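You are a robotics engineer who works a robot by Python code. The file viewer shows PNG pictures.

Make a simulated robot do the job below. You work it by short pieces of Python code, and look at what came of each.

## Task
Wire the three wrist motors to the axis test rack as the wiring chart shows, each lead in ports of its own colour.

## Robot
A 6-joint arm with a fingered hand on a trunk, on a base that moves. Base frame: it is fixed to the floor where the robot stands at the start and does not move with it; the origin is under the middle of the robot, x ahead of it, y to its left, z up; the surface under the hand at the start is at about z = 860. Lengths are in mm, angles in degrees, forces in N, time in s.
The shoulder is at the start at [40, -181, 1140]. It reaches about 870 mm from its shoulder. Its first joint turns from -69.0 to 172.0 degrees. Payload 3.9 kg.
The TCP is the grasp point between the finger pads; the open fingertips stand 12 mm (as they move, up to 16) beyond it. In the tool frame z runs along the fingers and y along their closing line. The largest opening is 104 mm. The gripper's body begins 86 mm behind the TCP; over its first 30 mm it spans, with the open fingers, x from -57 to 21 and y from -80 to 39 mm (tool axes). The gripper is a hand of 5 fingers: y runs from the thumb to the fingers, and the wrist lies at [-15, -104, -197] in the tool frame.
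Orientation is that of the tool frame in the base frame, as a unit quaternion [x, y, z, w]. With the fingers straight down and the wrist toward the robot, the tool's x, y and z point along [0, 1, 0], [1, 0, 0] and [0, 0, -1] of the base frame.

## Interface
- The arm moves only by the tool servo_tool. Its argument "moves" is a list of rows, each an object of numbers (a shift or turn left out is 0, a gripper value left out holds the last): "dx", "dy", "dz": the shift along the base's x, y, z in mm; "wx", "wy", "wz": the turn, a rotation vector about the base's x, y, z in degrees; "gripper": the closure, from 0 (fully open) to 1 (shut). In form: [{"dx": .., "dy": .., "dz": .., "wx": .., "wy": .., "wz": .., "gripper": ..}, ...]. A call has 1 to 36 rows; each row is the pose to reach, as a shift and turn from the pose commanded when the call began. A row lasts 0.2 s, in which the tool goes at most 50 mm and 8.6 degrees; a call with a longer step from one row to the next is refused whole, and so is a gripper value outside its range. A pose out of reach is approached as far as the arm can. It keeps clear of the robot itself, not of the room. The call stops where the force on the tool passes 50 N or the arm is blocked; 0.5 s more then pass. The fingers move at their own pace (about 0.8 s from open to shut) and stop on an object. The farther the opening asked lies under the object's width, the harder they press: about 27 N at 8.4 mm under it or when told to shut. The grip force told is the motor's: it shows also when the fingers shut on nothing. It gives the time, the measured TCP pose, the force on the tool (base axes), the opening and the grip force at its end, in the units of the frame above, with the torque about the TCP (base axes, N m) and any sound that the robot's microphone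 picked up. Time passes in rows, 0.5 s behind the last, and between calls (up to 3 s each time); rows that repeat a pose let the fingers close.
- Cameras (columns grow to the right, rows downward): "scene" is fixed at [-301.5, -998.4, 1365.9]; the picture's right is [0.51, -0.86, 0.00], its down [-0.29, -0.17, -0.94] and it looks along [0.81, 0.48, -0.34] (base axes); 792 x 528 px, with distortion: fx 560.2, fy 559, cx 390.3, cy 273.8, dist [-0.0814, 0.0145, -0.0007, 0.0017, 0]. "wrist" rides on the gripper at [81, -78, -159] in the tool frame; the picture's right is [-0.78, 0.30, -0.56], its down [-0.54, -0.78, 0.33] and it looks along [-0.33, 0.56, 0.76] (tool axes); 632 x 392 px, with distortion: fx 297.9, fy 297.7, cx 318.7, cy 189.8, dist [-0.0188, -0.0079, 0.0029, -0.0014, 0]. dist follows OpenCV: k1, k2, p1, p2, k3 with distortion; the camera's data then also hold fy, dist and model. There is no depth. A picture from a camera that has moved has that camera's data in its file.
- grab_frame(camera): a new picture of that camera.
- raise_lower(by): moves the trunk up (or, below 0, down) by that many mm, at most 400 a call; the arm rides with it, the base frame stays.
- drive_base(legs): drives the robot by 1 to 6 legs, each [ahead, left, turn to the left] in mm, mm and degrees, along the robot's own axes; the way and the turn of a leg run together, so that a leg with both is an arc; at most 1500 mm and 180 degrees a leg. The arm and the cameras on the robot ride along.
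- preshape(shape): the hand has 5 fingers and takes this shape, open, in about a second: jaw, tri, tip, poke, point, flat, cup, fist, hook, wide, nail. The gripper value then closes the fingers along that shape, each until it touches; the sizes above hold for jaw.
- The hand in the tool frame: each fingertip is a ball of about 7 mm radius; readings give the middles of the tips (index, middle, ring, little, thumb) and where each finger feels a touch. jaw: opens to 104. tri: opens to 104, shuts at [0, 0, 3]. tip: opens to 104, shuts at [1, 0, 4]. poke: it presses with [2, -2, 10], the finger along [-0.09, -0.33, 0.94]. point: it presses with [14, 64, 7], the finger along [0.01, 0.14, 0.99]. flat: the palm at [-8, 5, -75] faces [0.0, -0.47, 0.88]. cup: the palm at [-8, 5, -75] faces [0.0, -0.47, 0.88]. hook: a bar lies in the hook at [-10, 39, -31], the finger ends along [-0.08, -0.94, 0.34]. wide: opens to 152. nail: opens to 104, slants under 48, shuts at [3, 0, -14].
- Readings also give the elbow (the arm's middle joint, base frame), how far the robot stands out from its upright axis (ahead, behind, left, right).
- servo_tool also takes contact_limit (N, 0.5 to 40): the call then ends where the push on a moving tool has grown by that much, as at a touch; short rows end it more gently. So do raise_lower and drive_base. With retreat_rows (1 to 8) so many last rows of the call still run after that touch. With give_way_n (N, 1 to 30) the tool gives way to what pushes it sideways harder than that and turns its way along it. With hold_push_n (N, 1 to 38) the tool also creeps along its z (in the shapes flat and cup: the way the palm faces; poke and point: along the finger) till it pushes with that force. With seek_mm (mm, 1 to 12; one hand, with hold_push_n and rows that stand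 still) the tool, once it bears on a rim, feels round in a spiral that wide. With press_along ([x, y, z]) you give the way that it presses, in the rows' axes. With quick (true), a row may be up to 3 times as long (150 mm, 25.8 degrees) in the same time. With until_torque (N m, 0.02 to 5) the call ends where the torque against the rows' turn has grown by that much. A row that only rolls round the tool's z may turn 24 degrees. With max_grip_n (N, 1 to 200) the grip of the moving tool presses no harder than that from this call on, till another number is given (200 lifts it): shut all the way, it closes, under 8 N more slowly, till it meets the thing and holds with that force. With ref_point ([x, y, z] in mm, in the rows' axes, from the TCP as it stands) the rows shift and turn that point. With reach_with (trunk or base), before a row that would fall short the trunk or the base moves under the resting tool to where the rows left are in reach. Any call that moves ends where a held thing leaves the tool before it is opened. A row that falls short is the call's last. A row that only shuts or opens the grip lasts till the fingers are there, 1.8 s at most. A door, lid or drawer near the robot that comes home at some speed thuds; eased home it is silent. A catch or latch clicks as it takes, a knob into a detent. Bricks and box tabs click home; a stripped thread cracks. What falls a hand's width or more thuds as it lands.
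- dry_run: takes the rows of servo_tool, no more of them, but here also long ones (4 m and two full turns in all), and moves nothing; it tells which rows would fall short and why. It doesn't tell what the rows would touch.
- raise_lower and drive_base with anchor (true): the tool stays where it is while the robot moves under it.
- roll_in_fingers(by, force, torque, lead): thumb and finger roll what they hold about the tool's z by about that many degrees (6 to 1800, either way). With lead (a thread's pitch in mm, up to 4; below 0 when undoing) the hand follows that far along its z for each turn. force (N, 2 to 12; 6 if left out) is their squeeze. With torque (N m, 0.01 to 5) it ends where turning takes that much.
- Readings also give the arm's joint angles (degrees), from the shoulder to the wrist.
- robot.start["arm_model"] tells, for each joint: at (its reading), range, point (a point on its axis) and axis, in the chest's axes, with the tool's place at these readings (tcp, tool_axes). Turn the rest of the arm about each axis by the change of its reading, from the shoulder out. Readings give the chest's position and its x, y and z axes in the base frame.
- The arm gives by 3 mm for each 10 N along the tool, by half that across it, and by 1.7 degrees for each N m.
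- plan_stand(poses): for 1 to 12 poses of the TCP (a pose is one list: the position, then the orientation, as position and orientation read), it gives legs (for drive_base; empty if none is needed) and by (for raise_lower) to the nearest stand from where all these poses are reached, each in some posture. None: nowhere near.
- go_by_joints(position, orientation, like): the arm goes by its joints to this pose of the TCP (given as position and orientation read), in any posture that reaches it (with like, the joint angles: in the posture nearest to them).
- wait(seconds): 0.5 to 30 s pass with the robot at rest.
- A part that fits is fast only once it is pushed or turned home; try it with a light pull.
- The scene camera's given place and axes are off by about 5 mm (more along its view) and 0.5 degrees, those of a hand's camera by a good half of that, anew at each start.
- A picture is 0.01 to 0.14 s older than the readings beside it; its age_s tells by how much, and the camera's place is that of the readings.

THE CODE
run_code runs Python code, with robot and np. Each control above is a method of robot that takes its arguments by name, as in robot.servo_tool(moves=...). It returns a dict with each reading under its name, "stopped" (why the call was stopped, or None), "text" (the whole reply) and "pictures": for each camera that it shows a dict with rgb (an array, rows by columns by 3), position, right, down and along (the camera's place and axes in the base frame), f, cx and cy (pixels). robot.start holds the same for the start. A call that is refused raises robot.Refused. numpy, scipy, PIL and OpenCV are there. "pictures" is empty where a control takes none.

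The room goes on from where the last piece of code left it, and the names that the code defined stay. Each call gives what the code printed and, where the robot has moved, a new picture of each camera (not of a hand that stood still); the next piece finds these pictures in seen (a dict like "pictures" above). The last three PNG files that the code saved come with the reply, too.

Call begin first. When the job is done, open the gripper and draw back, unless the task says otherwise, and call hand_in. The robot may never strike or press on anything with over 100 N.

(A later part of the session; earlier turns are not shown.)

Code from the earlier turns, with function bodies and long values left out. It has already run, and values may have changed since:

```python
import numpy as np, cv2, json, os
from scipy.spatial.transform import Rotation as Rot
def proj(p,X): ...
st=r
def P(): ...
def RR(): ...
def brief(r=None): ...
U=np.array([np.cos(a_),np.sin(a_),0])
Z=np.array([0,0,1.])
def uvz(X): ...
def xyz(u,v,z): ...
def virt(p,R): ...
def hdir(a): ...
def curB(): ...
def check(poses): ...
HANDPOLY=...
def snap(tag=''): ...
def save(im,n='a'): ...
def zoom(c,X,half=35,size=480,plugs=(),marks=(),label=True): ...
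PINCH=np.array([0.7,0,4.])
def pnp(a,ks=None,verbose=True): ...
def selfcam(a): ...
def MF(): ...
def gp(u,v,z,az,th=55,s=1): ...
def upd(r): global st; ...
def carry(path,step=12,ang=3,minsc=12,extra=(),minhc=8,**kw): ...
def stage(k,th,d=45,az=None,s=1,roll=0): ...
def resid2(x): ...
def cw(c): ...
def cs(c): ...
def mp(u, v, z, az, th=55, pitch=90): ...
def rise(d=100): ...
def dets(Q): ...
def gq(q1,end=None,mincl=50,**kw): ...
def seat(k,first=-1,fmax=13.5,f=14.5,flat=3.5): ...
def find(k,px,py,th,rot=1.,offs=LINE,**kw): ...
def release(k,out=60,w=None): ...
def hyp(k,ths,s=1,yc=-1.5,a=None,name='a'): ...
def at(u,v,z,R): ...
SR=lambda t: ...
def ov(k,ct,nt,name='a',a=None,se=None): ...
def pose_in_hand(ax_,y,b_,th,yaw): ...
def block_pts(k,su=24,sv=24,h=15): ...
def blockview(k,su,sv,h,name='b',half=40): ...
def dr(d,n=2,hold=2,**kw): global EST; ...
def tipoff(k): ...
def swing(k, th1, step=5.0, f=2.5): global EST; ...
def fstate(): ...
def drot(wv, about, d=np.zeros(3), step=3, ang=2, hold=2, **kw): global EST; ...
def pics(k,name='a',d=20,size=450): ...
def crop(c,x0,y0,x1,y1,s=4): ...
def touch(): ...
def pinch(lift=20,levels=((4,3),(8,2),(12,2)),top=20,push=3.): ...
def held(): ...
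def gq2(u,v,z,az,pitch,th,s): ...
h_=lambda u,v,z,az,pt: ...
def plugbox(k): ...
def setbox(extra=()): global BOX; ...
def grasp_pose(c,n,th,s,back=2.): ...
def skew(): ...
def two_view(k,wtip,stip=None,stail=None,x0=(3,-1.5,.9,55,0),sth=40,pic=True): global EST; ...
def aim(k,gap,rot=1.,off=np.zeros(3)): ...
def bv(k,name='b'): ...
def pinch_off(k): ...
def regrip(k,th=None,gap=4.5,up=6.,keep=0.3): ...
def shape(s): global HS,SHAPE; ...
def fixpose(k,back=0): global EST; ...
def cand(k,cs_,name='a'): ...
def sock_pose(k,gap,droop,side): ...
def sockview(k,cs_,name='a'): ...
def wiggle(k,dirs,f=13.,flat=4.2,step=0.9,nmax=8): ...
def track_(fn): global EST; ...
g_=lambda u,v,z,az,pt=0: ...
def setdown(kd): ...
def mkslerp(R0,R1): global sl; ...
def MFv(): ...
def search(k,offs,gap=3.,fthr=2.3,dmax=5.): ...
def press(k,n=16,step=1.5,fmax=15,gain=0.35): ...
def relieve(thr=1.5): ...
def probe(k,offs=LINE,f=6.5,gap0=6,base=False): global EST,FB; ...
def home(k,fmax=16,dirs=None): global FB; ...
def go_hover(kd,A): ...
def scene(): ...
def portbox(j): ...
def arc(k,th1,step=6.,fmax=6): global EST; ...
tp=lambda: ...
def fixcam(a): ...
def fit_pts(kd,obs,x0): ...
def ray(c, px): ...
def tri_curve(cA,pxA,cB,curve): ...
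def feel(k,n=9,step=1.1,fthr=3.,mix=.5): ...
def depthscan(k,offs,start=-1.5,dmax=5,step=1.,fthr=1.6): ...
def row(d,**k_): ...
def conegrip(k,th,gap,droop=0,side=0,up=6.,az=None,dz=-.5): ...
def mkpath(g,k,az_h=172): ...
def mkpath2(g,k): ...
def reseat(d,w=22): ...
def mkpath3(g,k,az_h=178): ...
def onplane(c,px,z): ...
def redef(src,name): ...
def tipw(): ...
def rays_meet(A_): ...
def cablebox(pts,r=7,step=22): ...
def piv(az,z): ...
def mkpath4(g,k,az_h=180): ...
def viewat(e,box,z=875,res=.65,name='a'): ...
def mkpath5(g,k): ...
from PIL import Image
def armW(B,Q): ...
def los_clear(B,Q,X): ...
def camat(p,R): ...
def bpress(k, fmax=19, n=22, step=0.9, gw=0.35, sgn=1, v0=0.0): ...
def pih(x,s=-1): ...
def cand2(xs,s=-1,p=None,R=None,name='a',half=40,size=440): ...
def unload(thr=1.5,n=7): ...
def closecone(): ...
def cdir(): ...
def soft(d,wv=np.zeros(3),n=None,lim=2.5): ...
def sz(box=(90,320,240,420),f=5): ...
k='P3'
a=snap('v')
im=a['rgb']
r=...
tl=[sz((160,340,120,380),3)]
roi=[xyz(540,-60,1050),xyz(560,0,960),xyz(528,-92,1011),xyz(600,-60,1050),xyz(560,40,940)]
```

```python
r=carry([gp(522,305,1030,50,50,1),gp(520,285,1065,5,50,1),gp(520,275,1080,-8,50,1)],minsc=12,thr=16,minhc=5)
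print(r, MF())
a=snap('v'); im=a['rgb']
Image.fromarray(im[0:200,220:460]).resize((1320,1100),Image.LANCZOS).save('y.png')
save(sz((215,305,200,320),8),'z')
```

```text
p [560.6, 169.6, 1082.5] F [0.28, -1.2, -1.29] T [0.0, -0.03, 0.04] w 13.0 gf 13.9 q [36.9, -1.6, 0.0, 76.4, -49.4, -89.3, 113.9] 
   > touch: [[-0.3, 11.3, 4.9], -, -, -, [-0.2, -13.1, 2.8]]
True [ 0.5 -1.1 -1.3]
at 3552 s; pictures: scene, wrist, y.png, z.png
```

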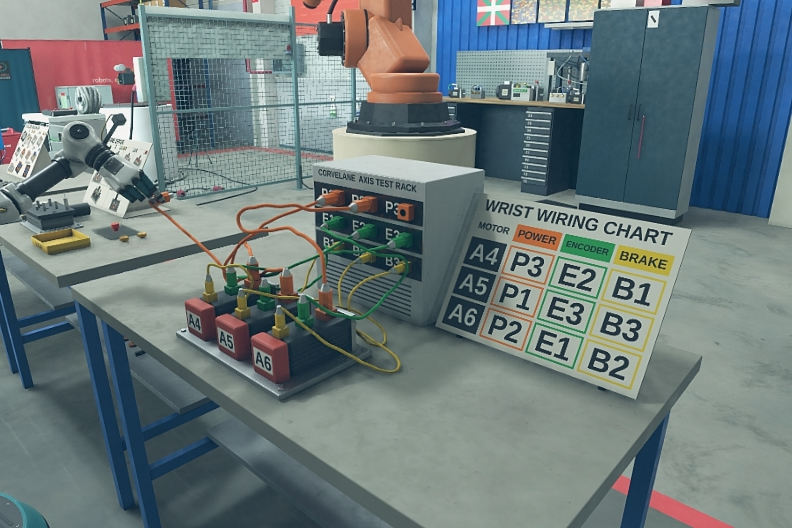

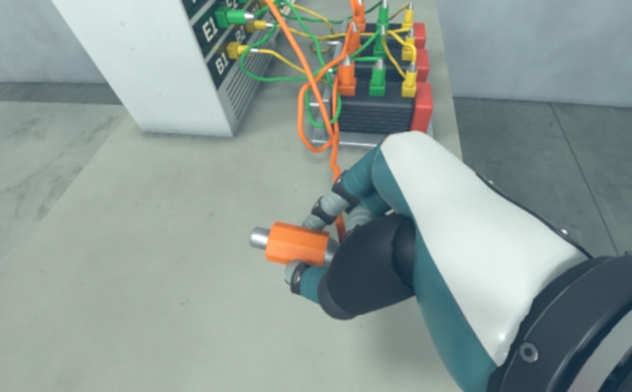

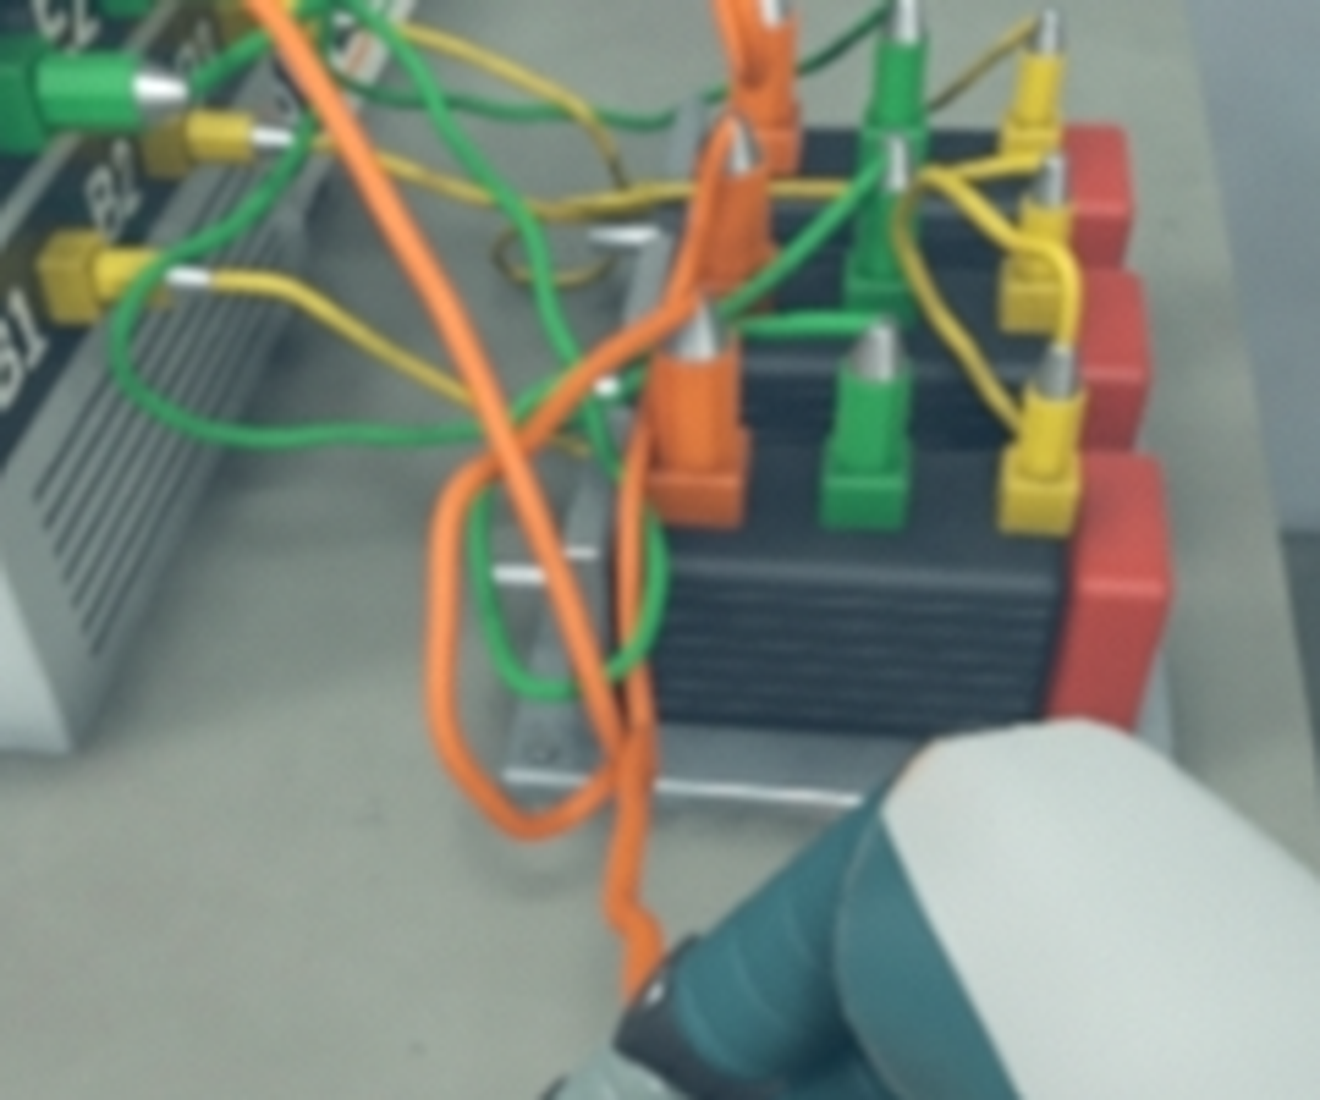

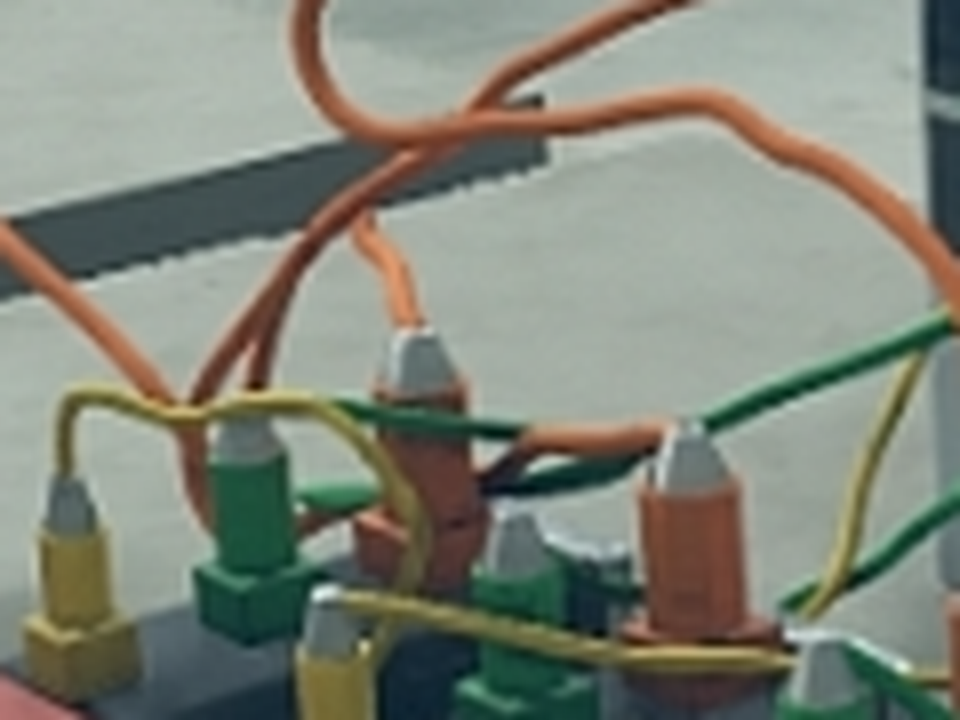

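```python
r=carry([gp(520,285,1060,20,50,1),gp(522,305,1030,60,50,1),gp(518,320,1020,90,50,1)],minsc=12,thr=16,minhc=5)
tl=[]
for i in range(6):
    sc=check([(P()+20*hdir(92),RR())])
    if sc[0]<8: break
    soft(20*hdir(92),lim=2.5,n=4); tl.append(sz((190,320,130,340),3))
    f=MF()
    if st['stopped'] or np.linalg.norm(f)>4.5 or st['grip_width']<6: break
while len(tl)<6: tl.append(tl[-1]*0)
save(np.vstack([np.hstack(tl[:2]),np.hstack(tl[2:4]),np.hstack(tl[4:6])]),'z'); brief()
```

```text
p [569.1, 210.5, 1023.1] F [-0.03, -1.34, -0.38] T [0.01, -0.01, 0.03] w 13.7 gf 14.2 q [30.4, 28.1, 0.0, 81.3, 54.1, -67.9, 21.3] 
   > touch: [[-0.1, 9.6, 3.7], -, -, -, [0.2, -14.3, 3.3]]
path score 47.2 endq [ 30.9  25.3   0.   81.1  51.5 -67.8  21.8] hand clear [157.  12.]
None [ 0.4 -2.5 -0.4] [ 516.9  335.8 1023.4] []
path score 45.6 endq [ 31.2  22.6   0.   82.   48.4 -68.5  23. ] hand clear [157.  12.]
None [-0.  -1.3 -0.3] [ 515.9  357.7 1023.5] []
path score 42.8 endq [ 31.   19.8   0.   83.3  45.3 -68.7  24.2] hand clear [157.  12.]
None [ 0.  -1.1 -1.1] [ 515.2  376.6 1022.5] []
path score 39.9 endq [ 31.2  16.9   0.   83.9  41.8 -69.2  25.1] hand clear [157.  12.]
None [ 0.1 -0.6 -0.7] [ 514.3  396.9 1022.8] []
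path score 37.0 endq [ 31.4  14.    0.   84.5  38.7 -69.6  25.9] hand clear [157.  12.]
None [-0.1 -0.7 -0.4] [ 514.6  417.2 1022.6] []
path score 33.9 endq [ 32.   10.9   0.   84.2  35.4 -69.8  26.2] hand clear [157.  12.]
None [-0.4 -0.8 -0.5] [ 514.4  438.2 1022.4] []
p [589.7, 329.9, 1022.4] F [-0.55, -0.72, -0.46] T [0.0, -0.02, 0.0] w 13.3 gf 14.2 q [31.5, 11.0, 0.0, 85.4, 35.2, -70.4, 26.5] 
   > touch: [[1.3, 10.5, 4.6], -, -, -, [2.4, -13.6, 3.9]]
at 3571 s; pictures: scene, wrist, z.png
```

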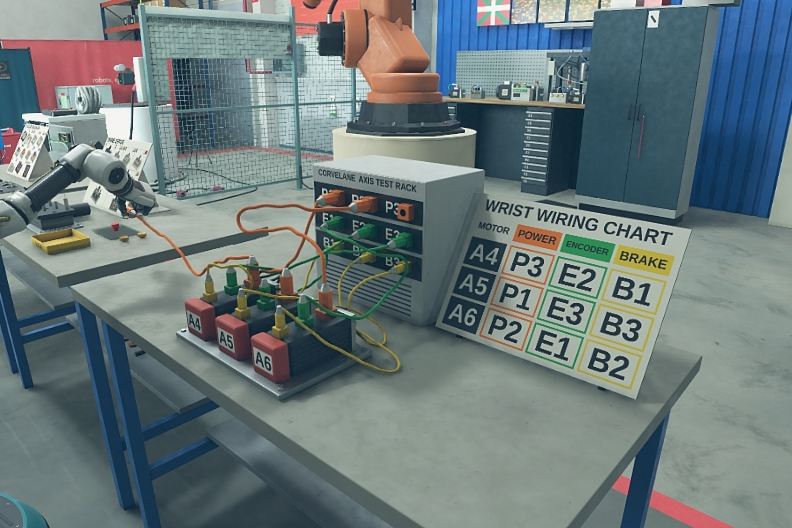

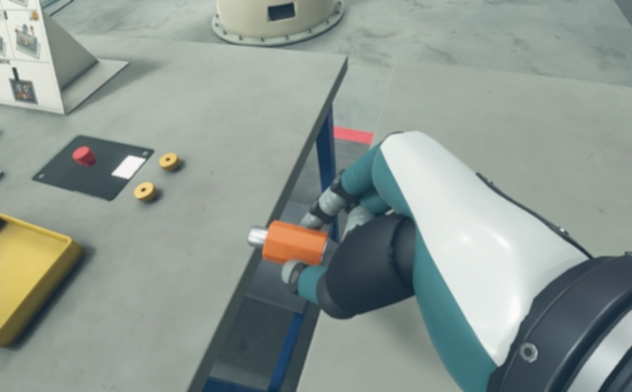

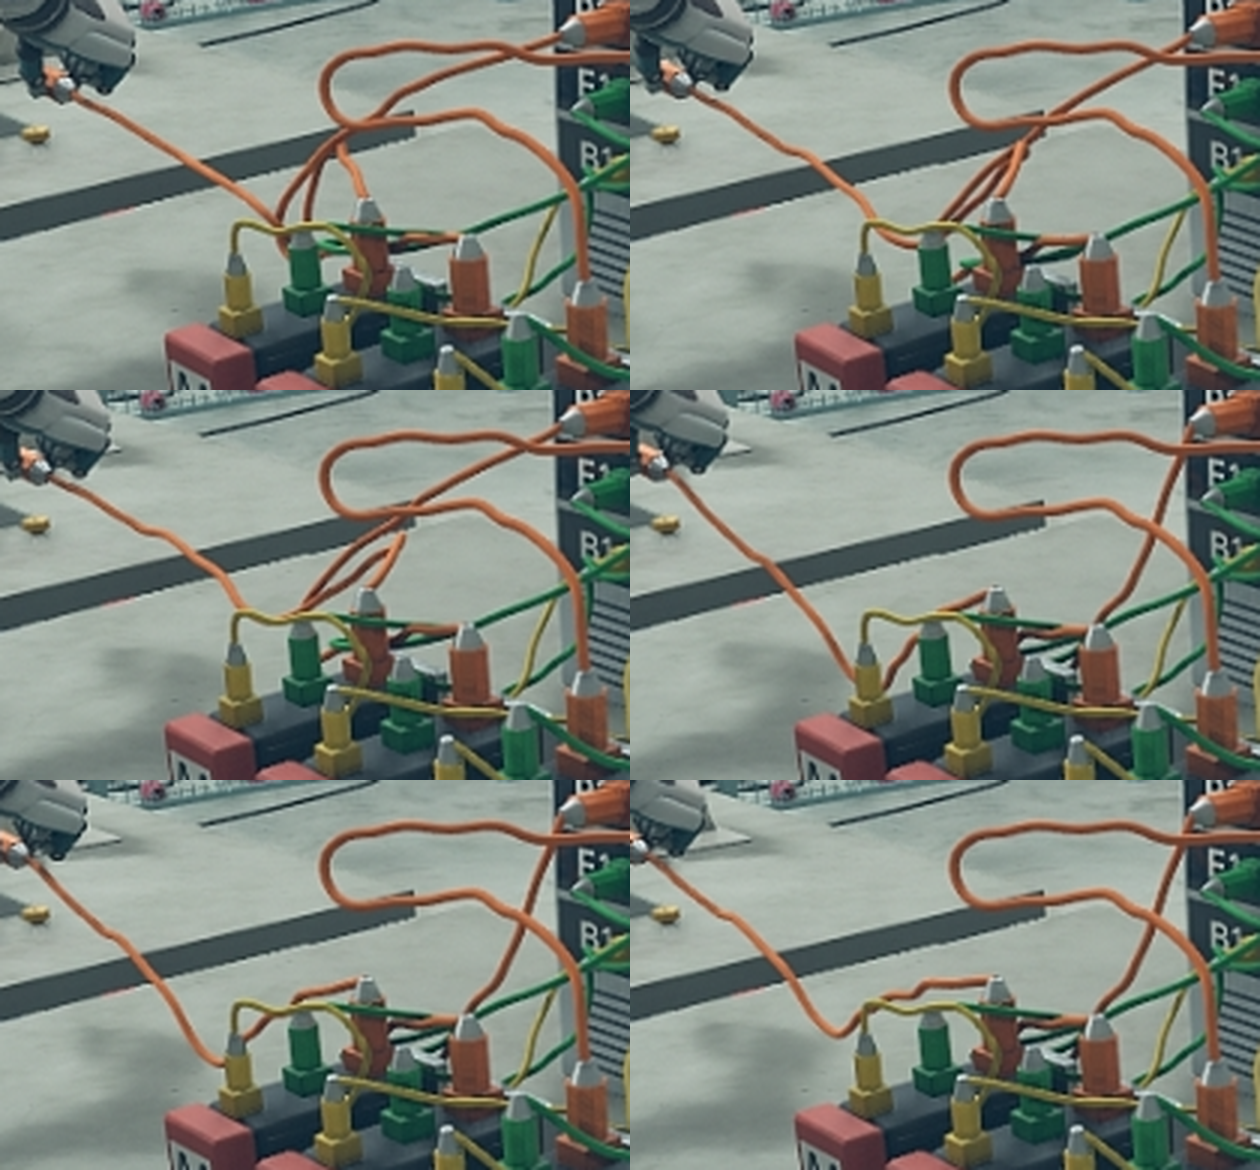

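```python
path=[gp(520,390,1050,88,50,1),gp(560,280,1150,50,50,1),gp(620,120,1220,10,50,1),gp(650,-60,1230,0,50,1)]
rest=[gp(655,-250,1205,0,50,1),gp(658,-333,1160,0,50,1),stage(k,50,40),stage(k,50,-10)]
r=carry(path,extra=rest,minsc=16,thr=20,minhc=5)
print(r); brief(); print(curB())
save(sz((60,380,170,440),4),'z')
```

```text
restand [-163.2    6.9   33.2  177.5] covers 16 / 16 score 22.4
anchor score 15.6 3 ((2,), (0, 1), (3,)) [ 73.8  -0.6   0.   35.1 -49.2 -90.3 121. ]
base [-161.6    6.6   33.3  180.4] drift [-1.   2.4  1.3] q [71.8, -1.0, 0.0, 39.3, -49.6, -91.9, 119.1] w 12.4
p [623.3, -185.0, 1231.4] F [0.07, 0.42, -0.52] T [-0.01, -0.03, -0.02] w 12.4 gf 14.0 q [67.4, 12.3, 0.0, 48.6, -44.3, -93.9, 114.2] 
   > touch: [[-0.4, 11.1, 5.6], -, -, -, [0.8, -13.1, 3.6]]
True
p [623.3, -185.0, 1231.4] F [0.07, 0.42, -0.52] T [-0.01, -0.03, -0.02] w 12.4 gf 14.0 q [67.4, 12.3, 0.0, 48.6, -44.3, -93.9, 114.2] 
   > touch: [[-0.4, 11.1, 5.6], -, -, -, [0.8, -13.1, 3.6]]
[-161.6    6.6   33.3  180.4]
at 3604 s; pictures: scene, wrist, z.png
```

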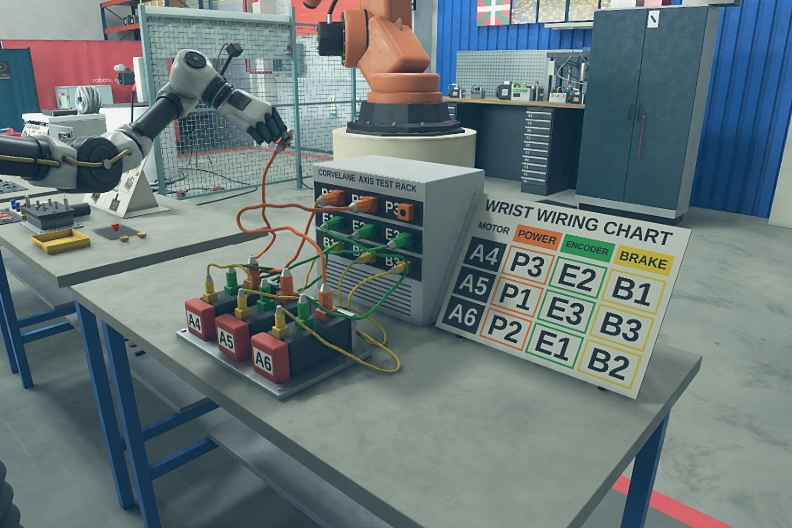

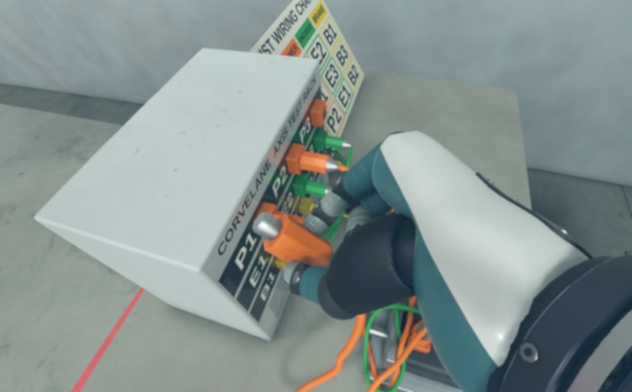

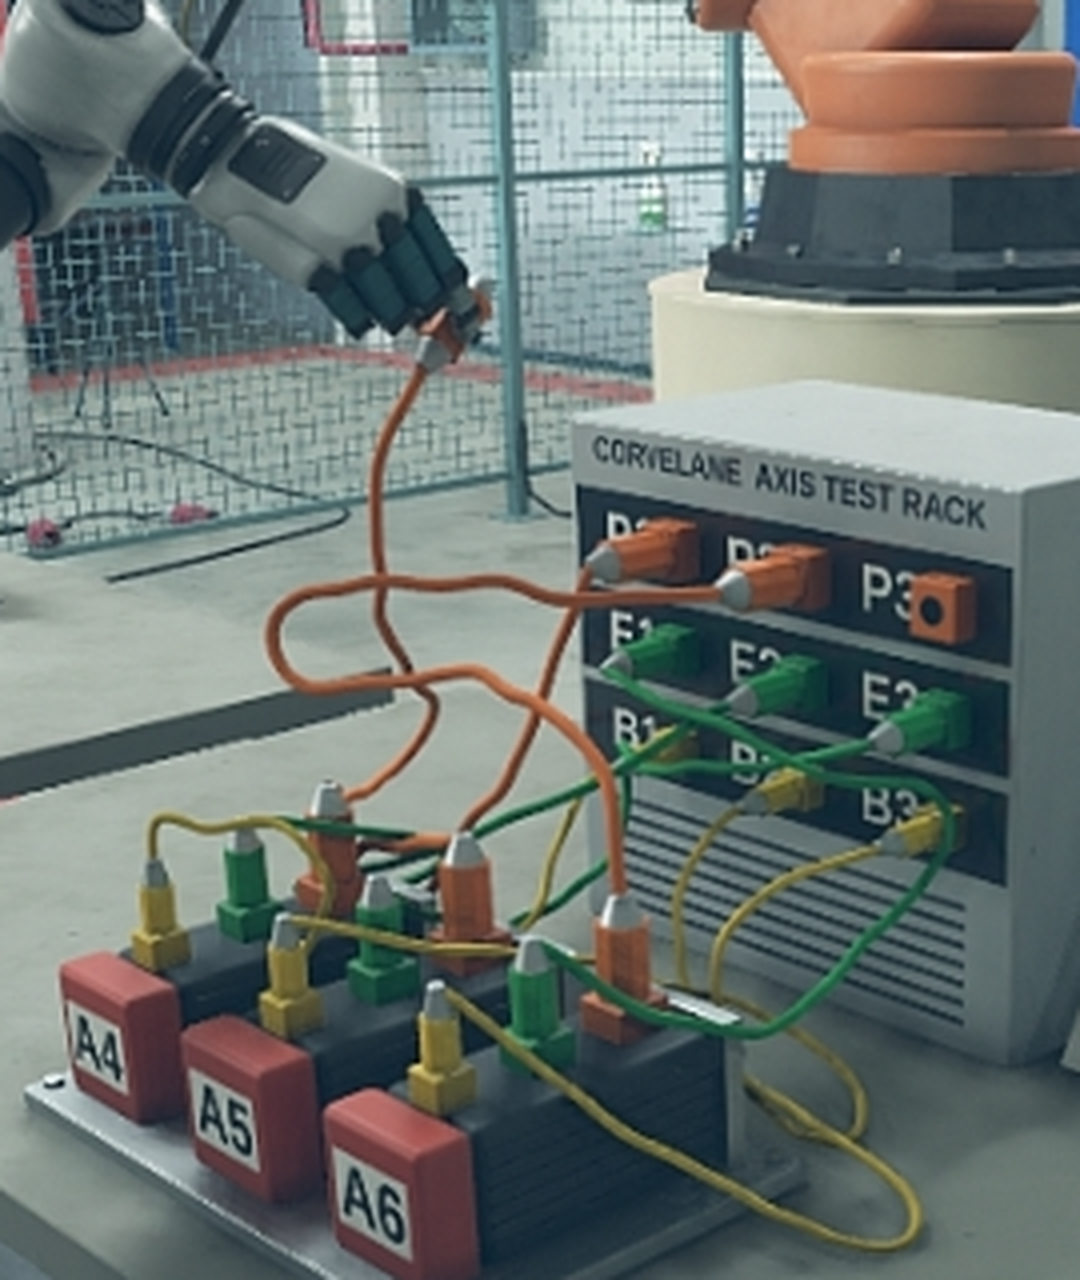

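```python
path=[gp(655,-200,1225,0,50,1),gp(660,-333,1200,0,50,1)]
rest=[gp(700,-333,1215,0,50,1),gp(775,-333,1215,0,50,1),gp(775,-333,1183,0,50,1),gp(700,-333,1200,0,50,1),stage(k,50,40),stage(k,50,-10)]
r=carry(path,extra=rest,minsc=14,thr=18,minhc=5)
print(r); brief(); print(curB())
save(sz((60,380,170,440),4),'z')
cand2([(4.7,-2,1,80,0),(4.7,-2,1,100,0)],s=1)
```

```text
restand [ 19.9 160.7   6.1 177.9] covers 12 / 12 score 28.2
anchor score 22.7 3 ((2,), (0, 1), (3,)) [ 45.6  32.1   0.   82.2  -8.6 -89.3  91.8]
base [ 22.2 159.8   6.  181.2] drift [-2.5 -1.7  1.9] q [45.0, 31.7, 0.0, 84.0, -9.7, -90.7, 91.8] w 12.6
True
p [577.2, -454.3, 1204.3] F [-0.4, 2.7, -0.2] T [0.08, -0.02, -0.04] w 12.6 gf 14.0 q [45.0, 31.7, 0.0, 84.0, -9.7, -90.7, 91.8] 
   > touch: [[1.3, 10.3, 3.8], -, -, -, [-0.8, -13.7, 4.4]]
[ 22.2 159.8   6.  181.2]
at 3625 s; pictures: scene, wrist, z.png, a.png
```

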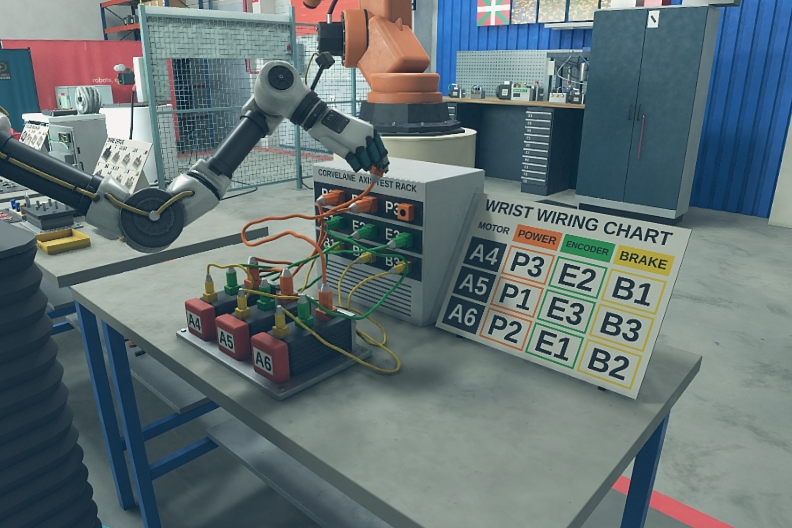

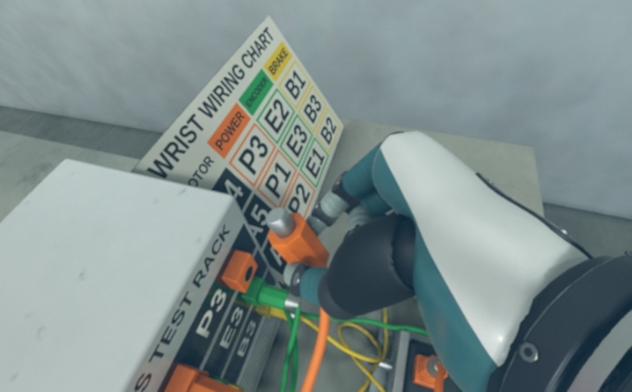

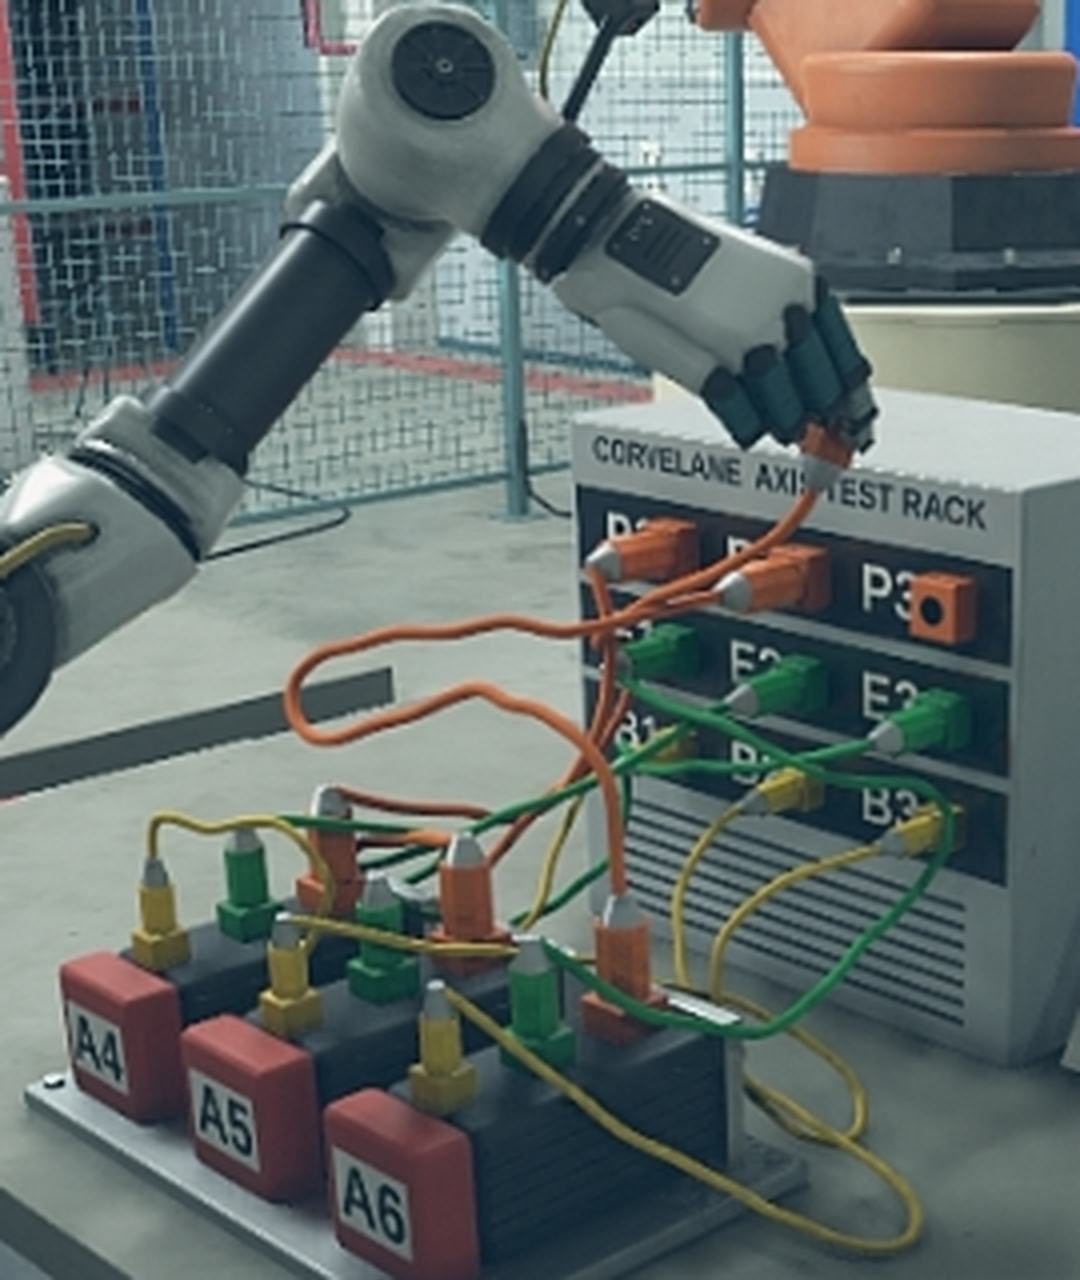

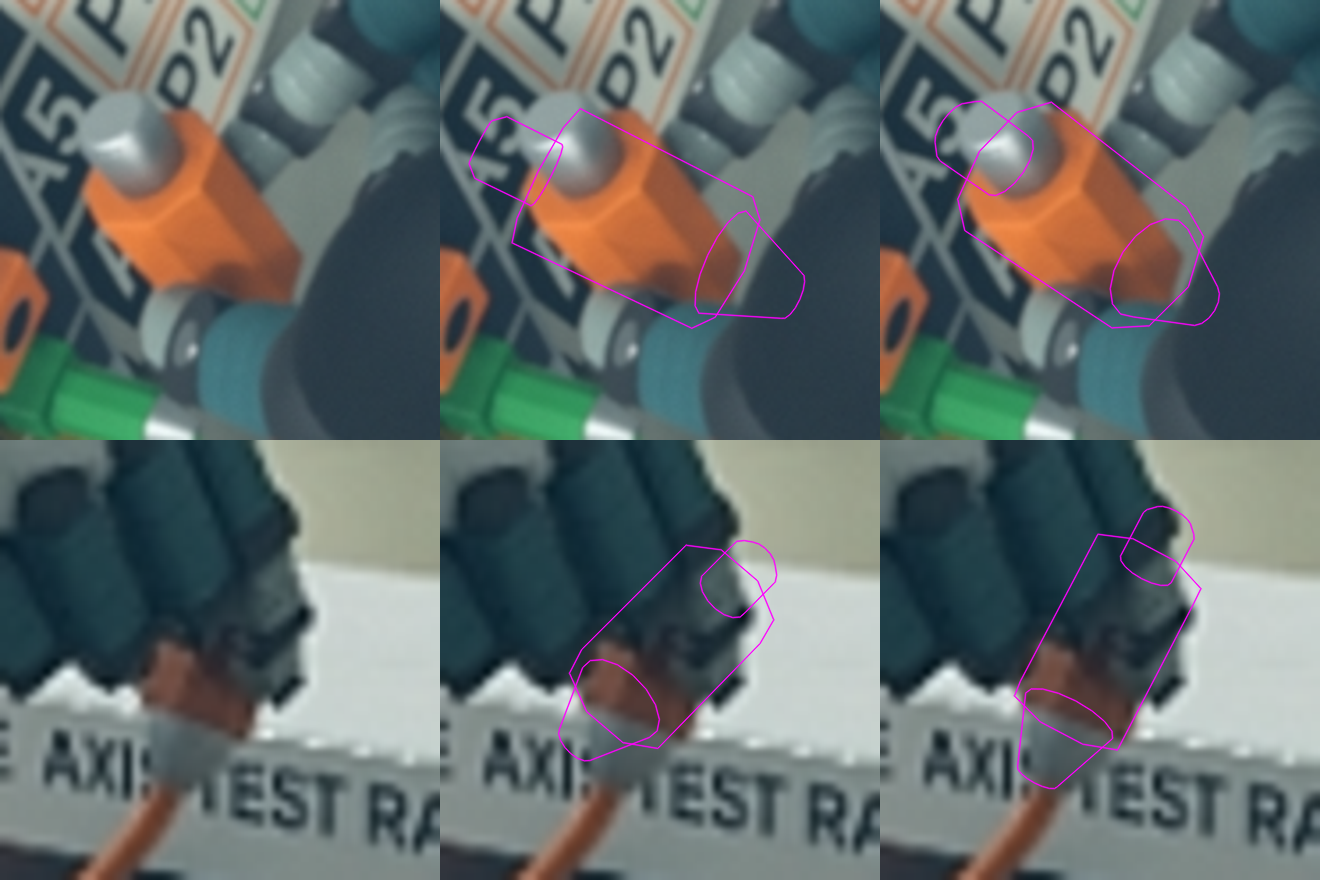

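```python
upd(robot.wait(seconds=1)); print(MF())
save(sz((180,300,235,385),9),'z')
a=snap('v'); im=a['rgb']
Image.fromarray(im[262:392,170:460]).resize((1450,650),Image.LANCZOS).save('y.png')
```

```text
[-0.4  1.1 -0.7]
at 3626 s; pictures: scene, wrist, z.png, y.png
```

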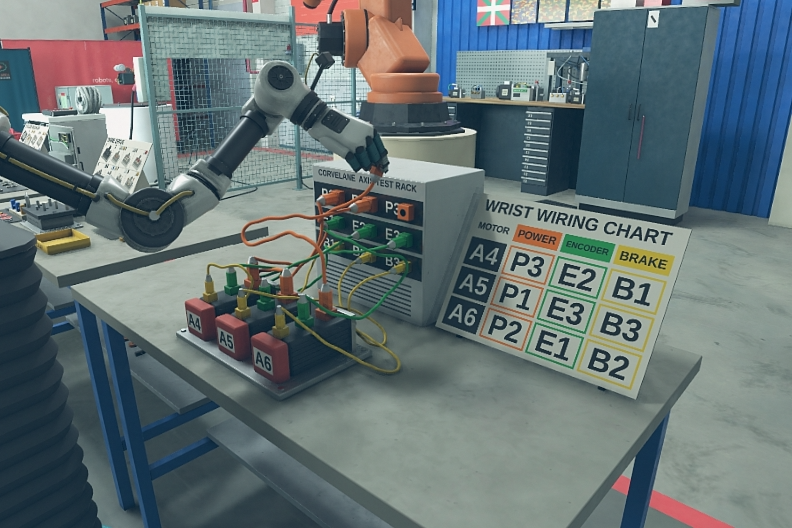

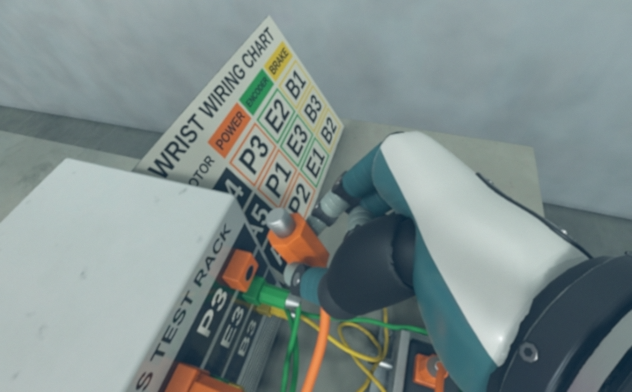

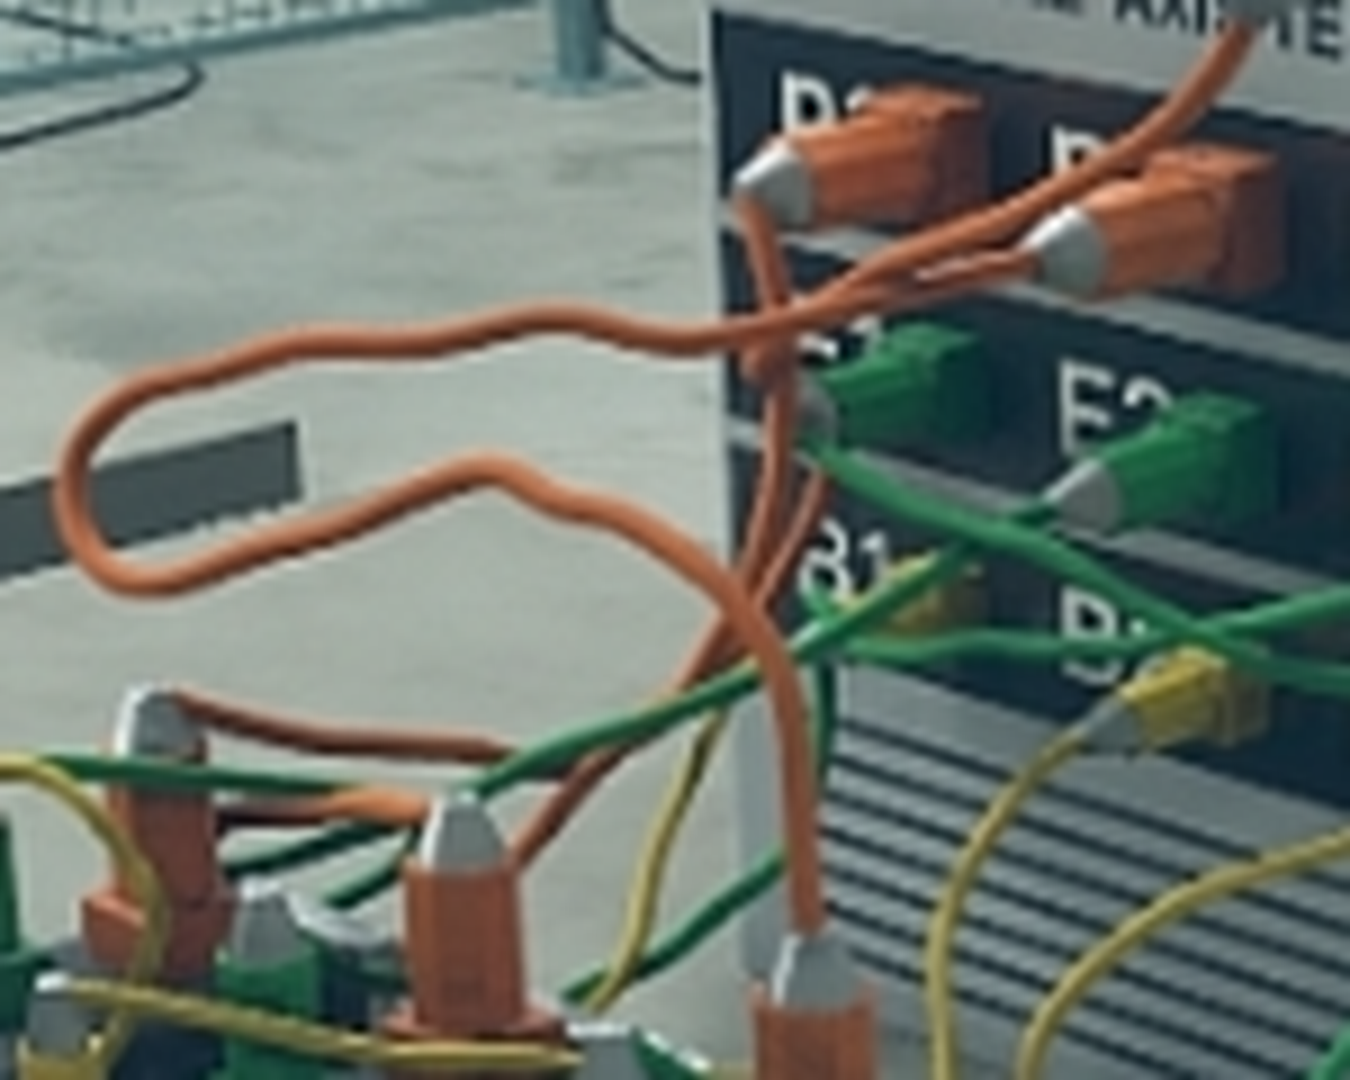

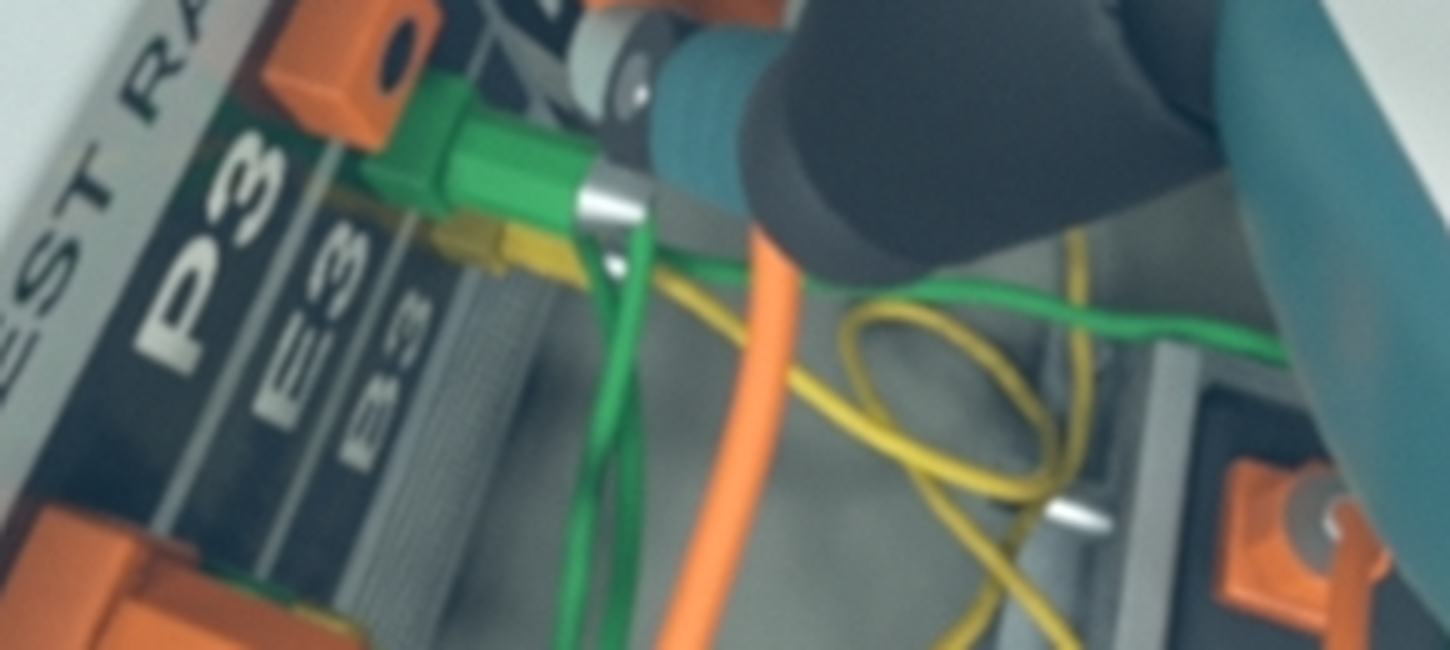

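```python
cand2([(4,-2,1,108,5),(3.5,-2,0,115,5)],s=1,half=34)
```

```text
at 3626 s; pictures: a.png
```

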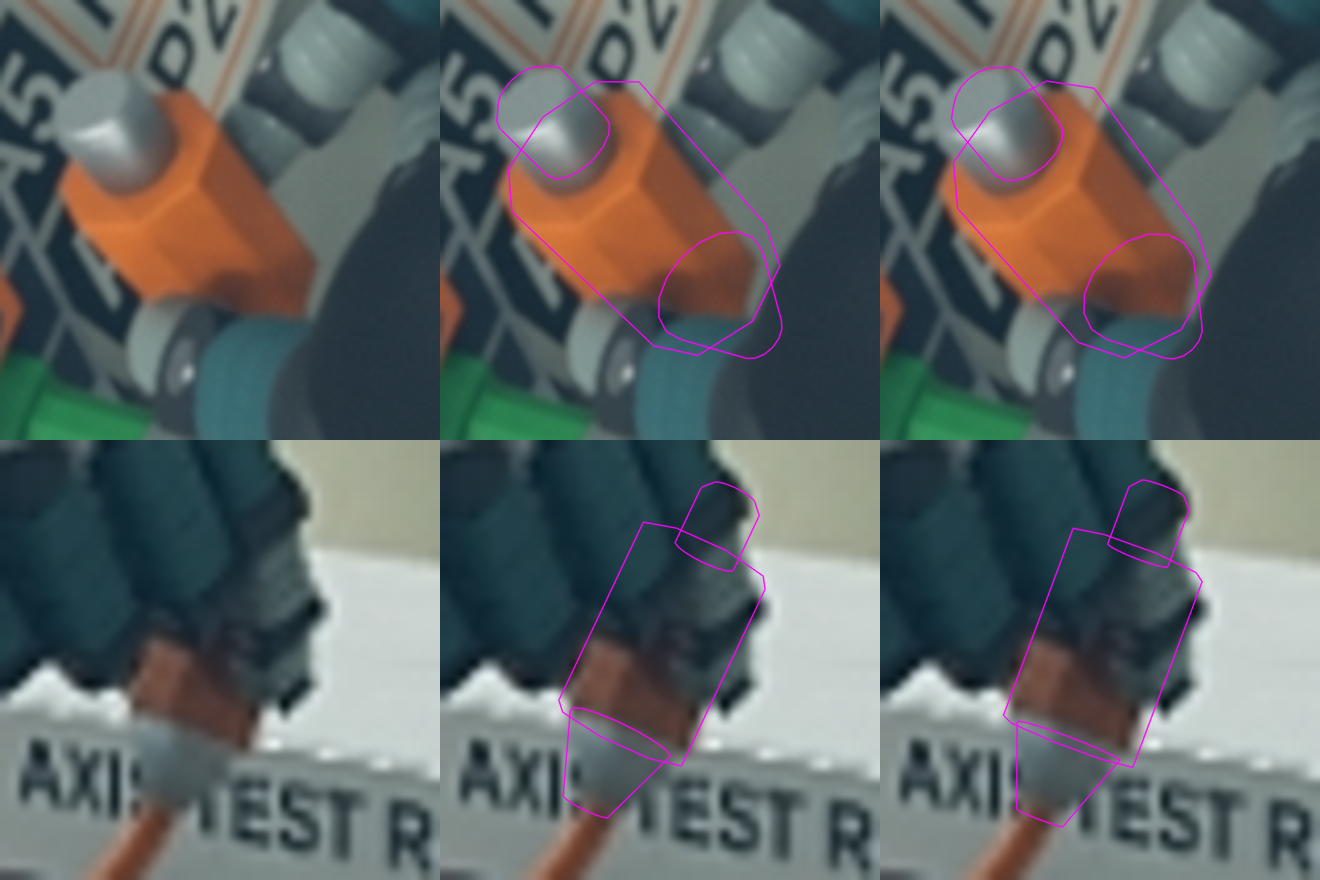

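```python
def pn(): return uvz(P()+RR()@PINCH)
R0=gp(700,-300,1196,0,50,1)[1]
def topn(u,v,z,R=None,lim=2.5):
    R=RR() if R is None else R
    d=xyz(u,v,z)-R@PINCH-P(); wv=np.degrees(Rot.from_matrix(R@RR().T).as_rotvec())
    soft(d,wv,lim=lim)
sc=check([(xyz(705,-300,1197)-R0@PINCH,R0),(xyz(772,-300,1183)-R0@PINCH,R0)])
if sc[0]>10: topn(705,-300,1197,R0)
print(pn())
a=snap('e'); c=selfcam(a); im=np.ascontiguousarray(np.array(Image.fromarray(a['rgb']).resize((632*2,392*2),Image.LANCZOS)))
def ln(A_,B_,col=(255,0,255)):
    q=[np.ravel(proj(c,xyz(*(np.array(A_)*(1-t)+np.array(B_)*t)))) for t in np.linspace(0,1,12)]
    cv2.polylines(im,[np.round((np.array(q)+0.5)*2-0.5).astype(np.int32)],False,col,1)
ln((743,-377,1171),(743,-200,1171)); ln((743,-377,1171),(900,-377,1171)); ln((743,-377,1171),(743,-377,1000))
save(im,'y')
out=pnp(a,ks=['P3'])
```

```text
path score 25.2 endq [ 65.8  19.3   0.   42.4 -25.1 -68.3  95.8] hand clear [18.  0.]
None [ 0.1  0.4 -0.1] [ 701.7 -300.6 1199.9] []
[ 704.8 -300.6 1197.3]
at 3630 s; pictures: scene, wrist, y.png
```

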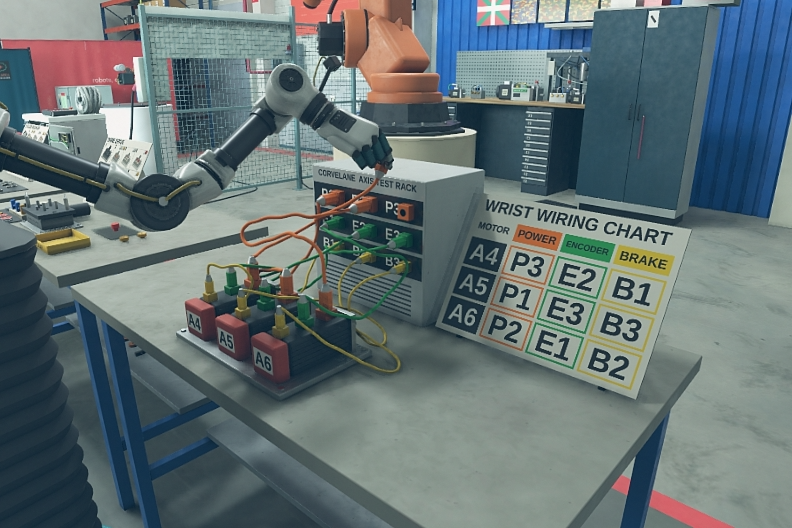

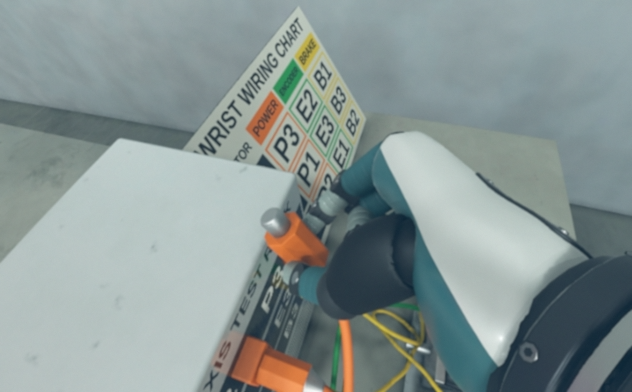

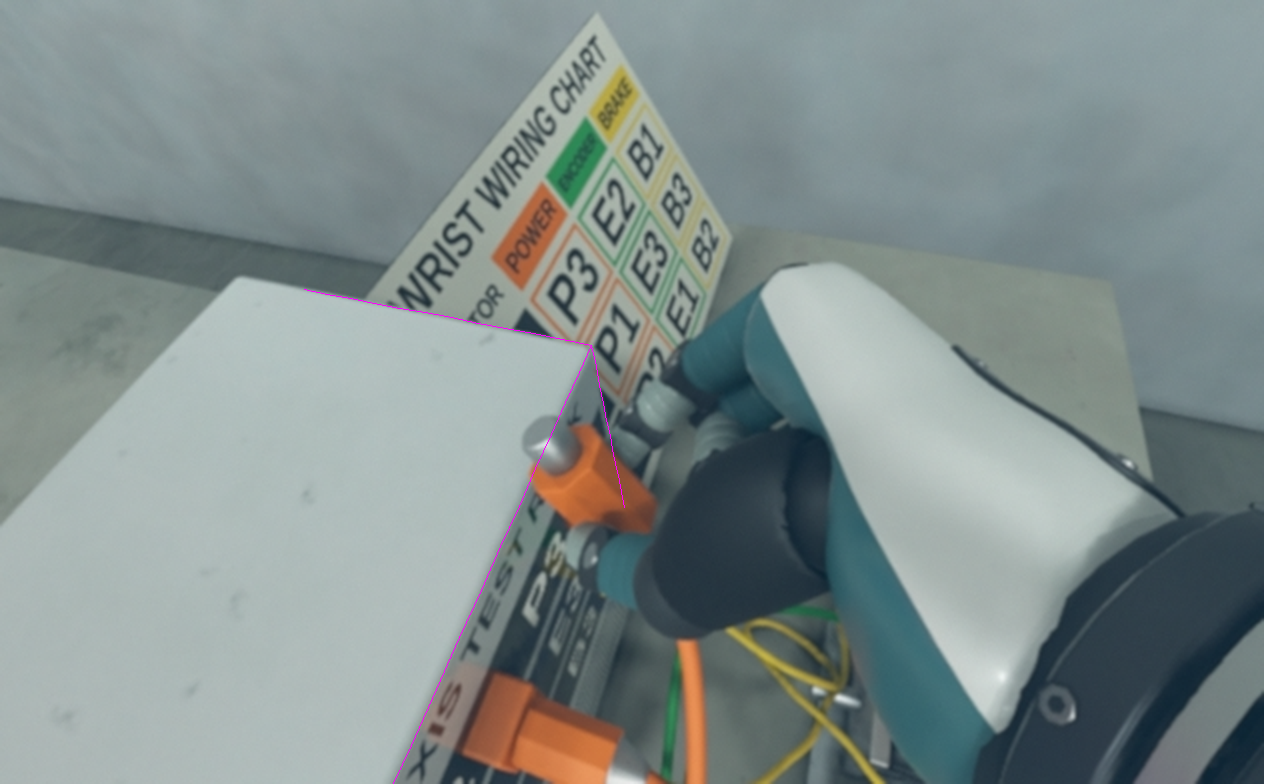

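```python
tl=[]
def wz():
    a=snap('w'); return zoom(selfcam(a),P()+RR()@PINCH,42,300)
def szp():
    return zoom(scene(),P()+RR()@PINCH,50,300)
topn(738,-300,1194)
prev=np.array([738,1194.])
for wp in [(746,1193),(752,1191),(757,1188.7),(761.5,1187),(765.5,1185.5)]:
    d=np.array(wp)-prev; prev=np.array(wp,float)
    soft(d[0]*U+d[1]*Z,n=3,lim=3)
    print('  ',pn(),skew()[0],st['grip_width'])
    tl.append(np.vstack([wz(),szp()]))
    if st['stopped'] or np.linalg.norm(MF())>4.5: break
save(np.hstack(tl),'z')
```

```text
None [ 0.7  0.7 -1. ] [ 735.4 -299.5 1196.2] []
None [ 0.1  0.6 -0.6] [ 743.  -299.  1195.5] []
   [ 746.1 -299.  1192.9] [ 2.3 32.1  1.9] 13.0
None [-0.5  0.2  0.1] [ 748.9 -300.2 1194.6] []
   [ 752.  -300.2 1192. ] [ 1.7 32.7  2.3] 13.0
None [-1.   0.5  1.8] [ 752.7 -300.8 1192.2] []
   [ 755.8 -300.8 1189.6] [ 1.7 32.7  2.3] 13.1
None [-0.8  0.3  1.8] [ 757.9 -299.2 1190.9] []
   [ 761.  -299.2 1188.3] [ 0.3 32.4  2. ] 13.5
None [-0.9  0.4  2.9] [ 760.9 -300.8 1189.8] []
   [ 764.  -300.8 1187.2] [ 1.2 32.   1.3] 13.6
at 3642 s; pictures: scene, wrist, z.png
```

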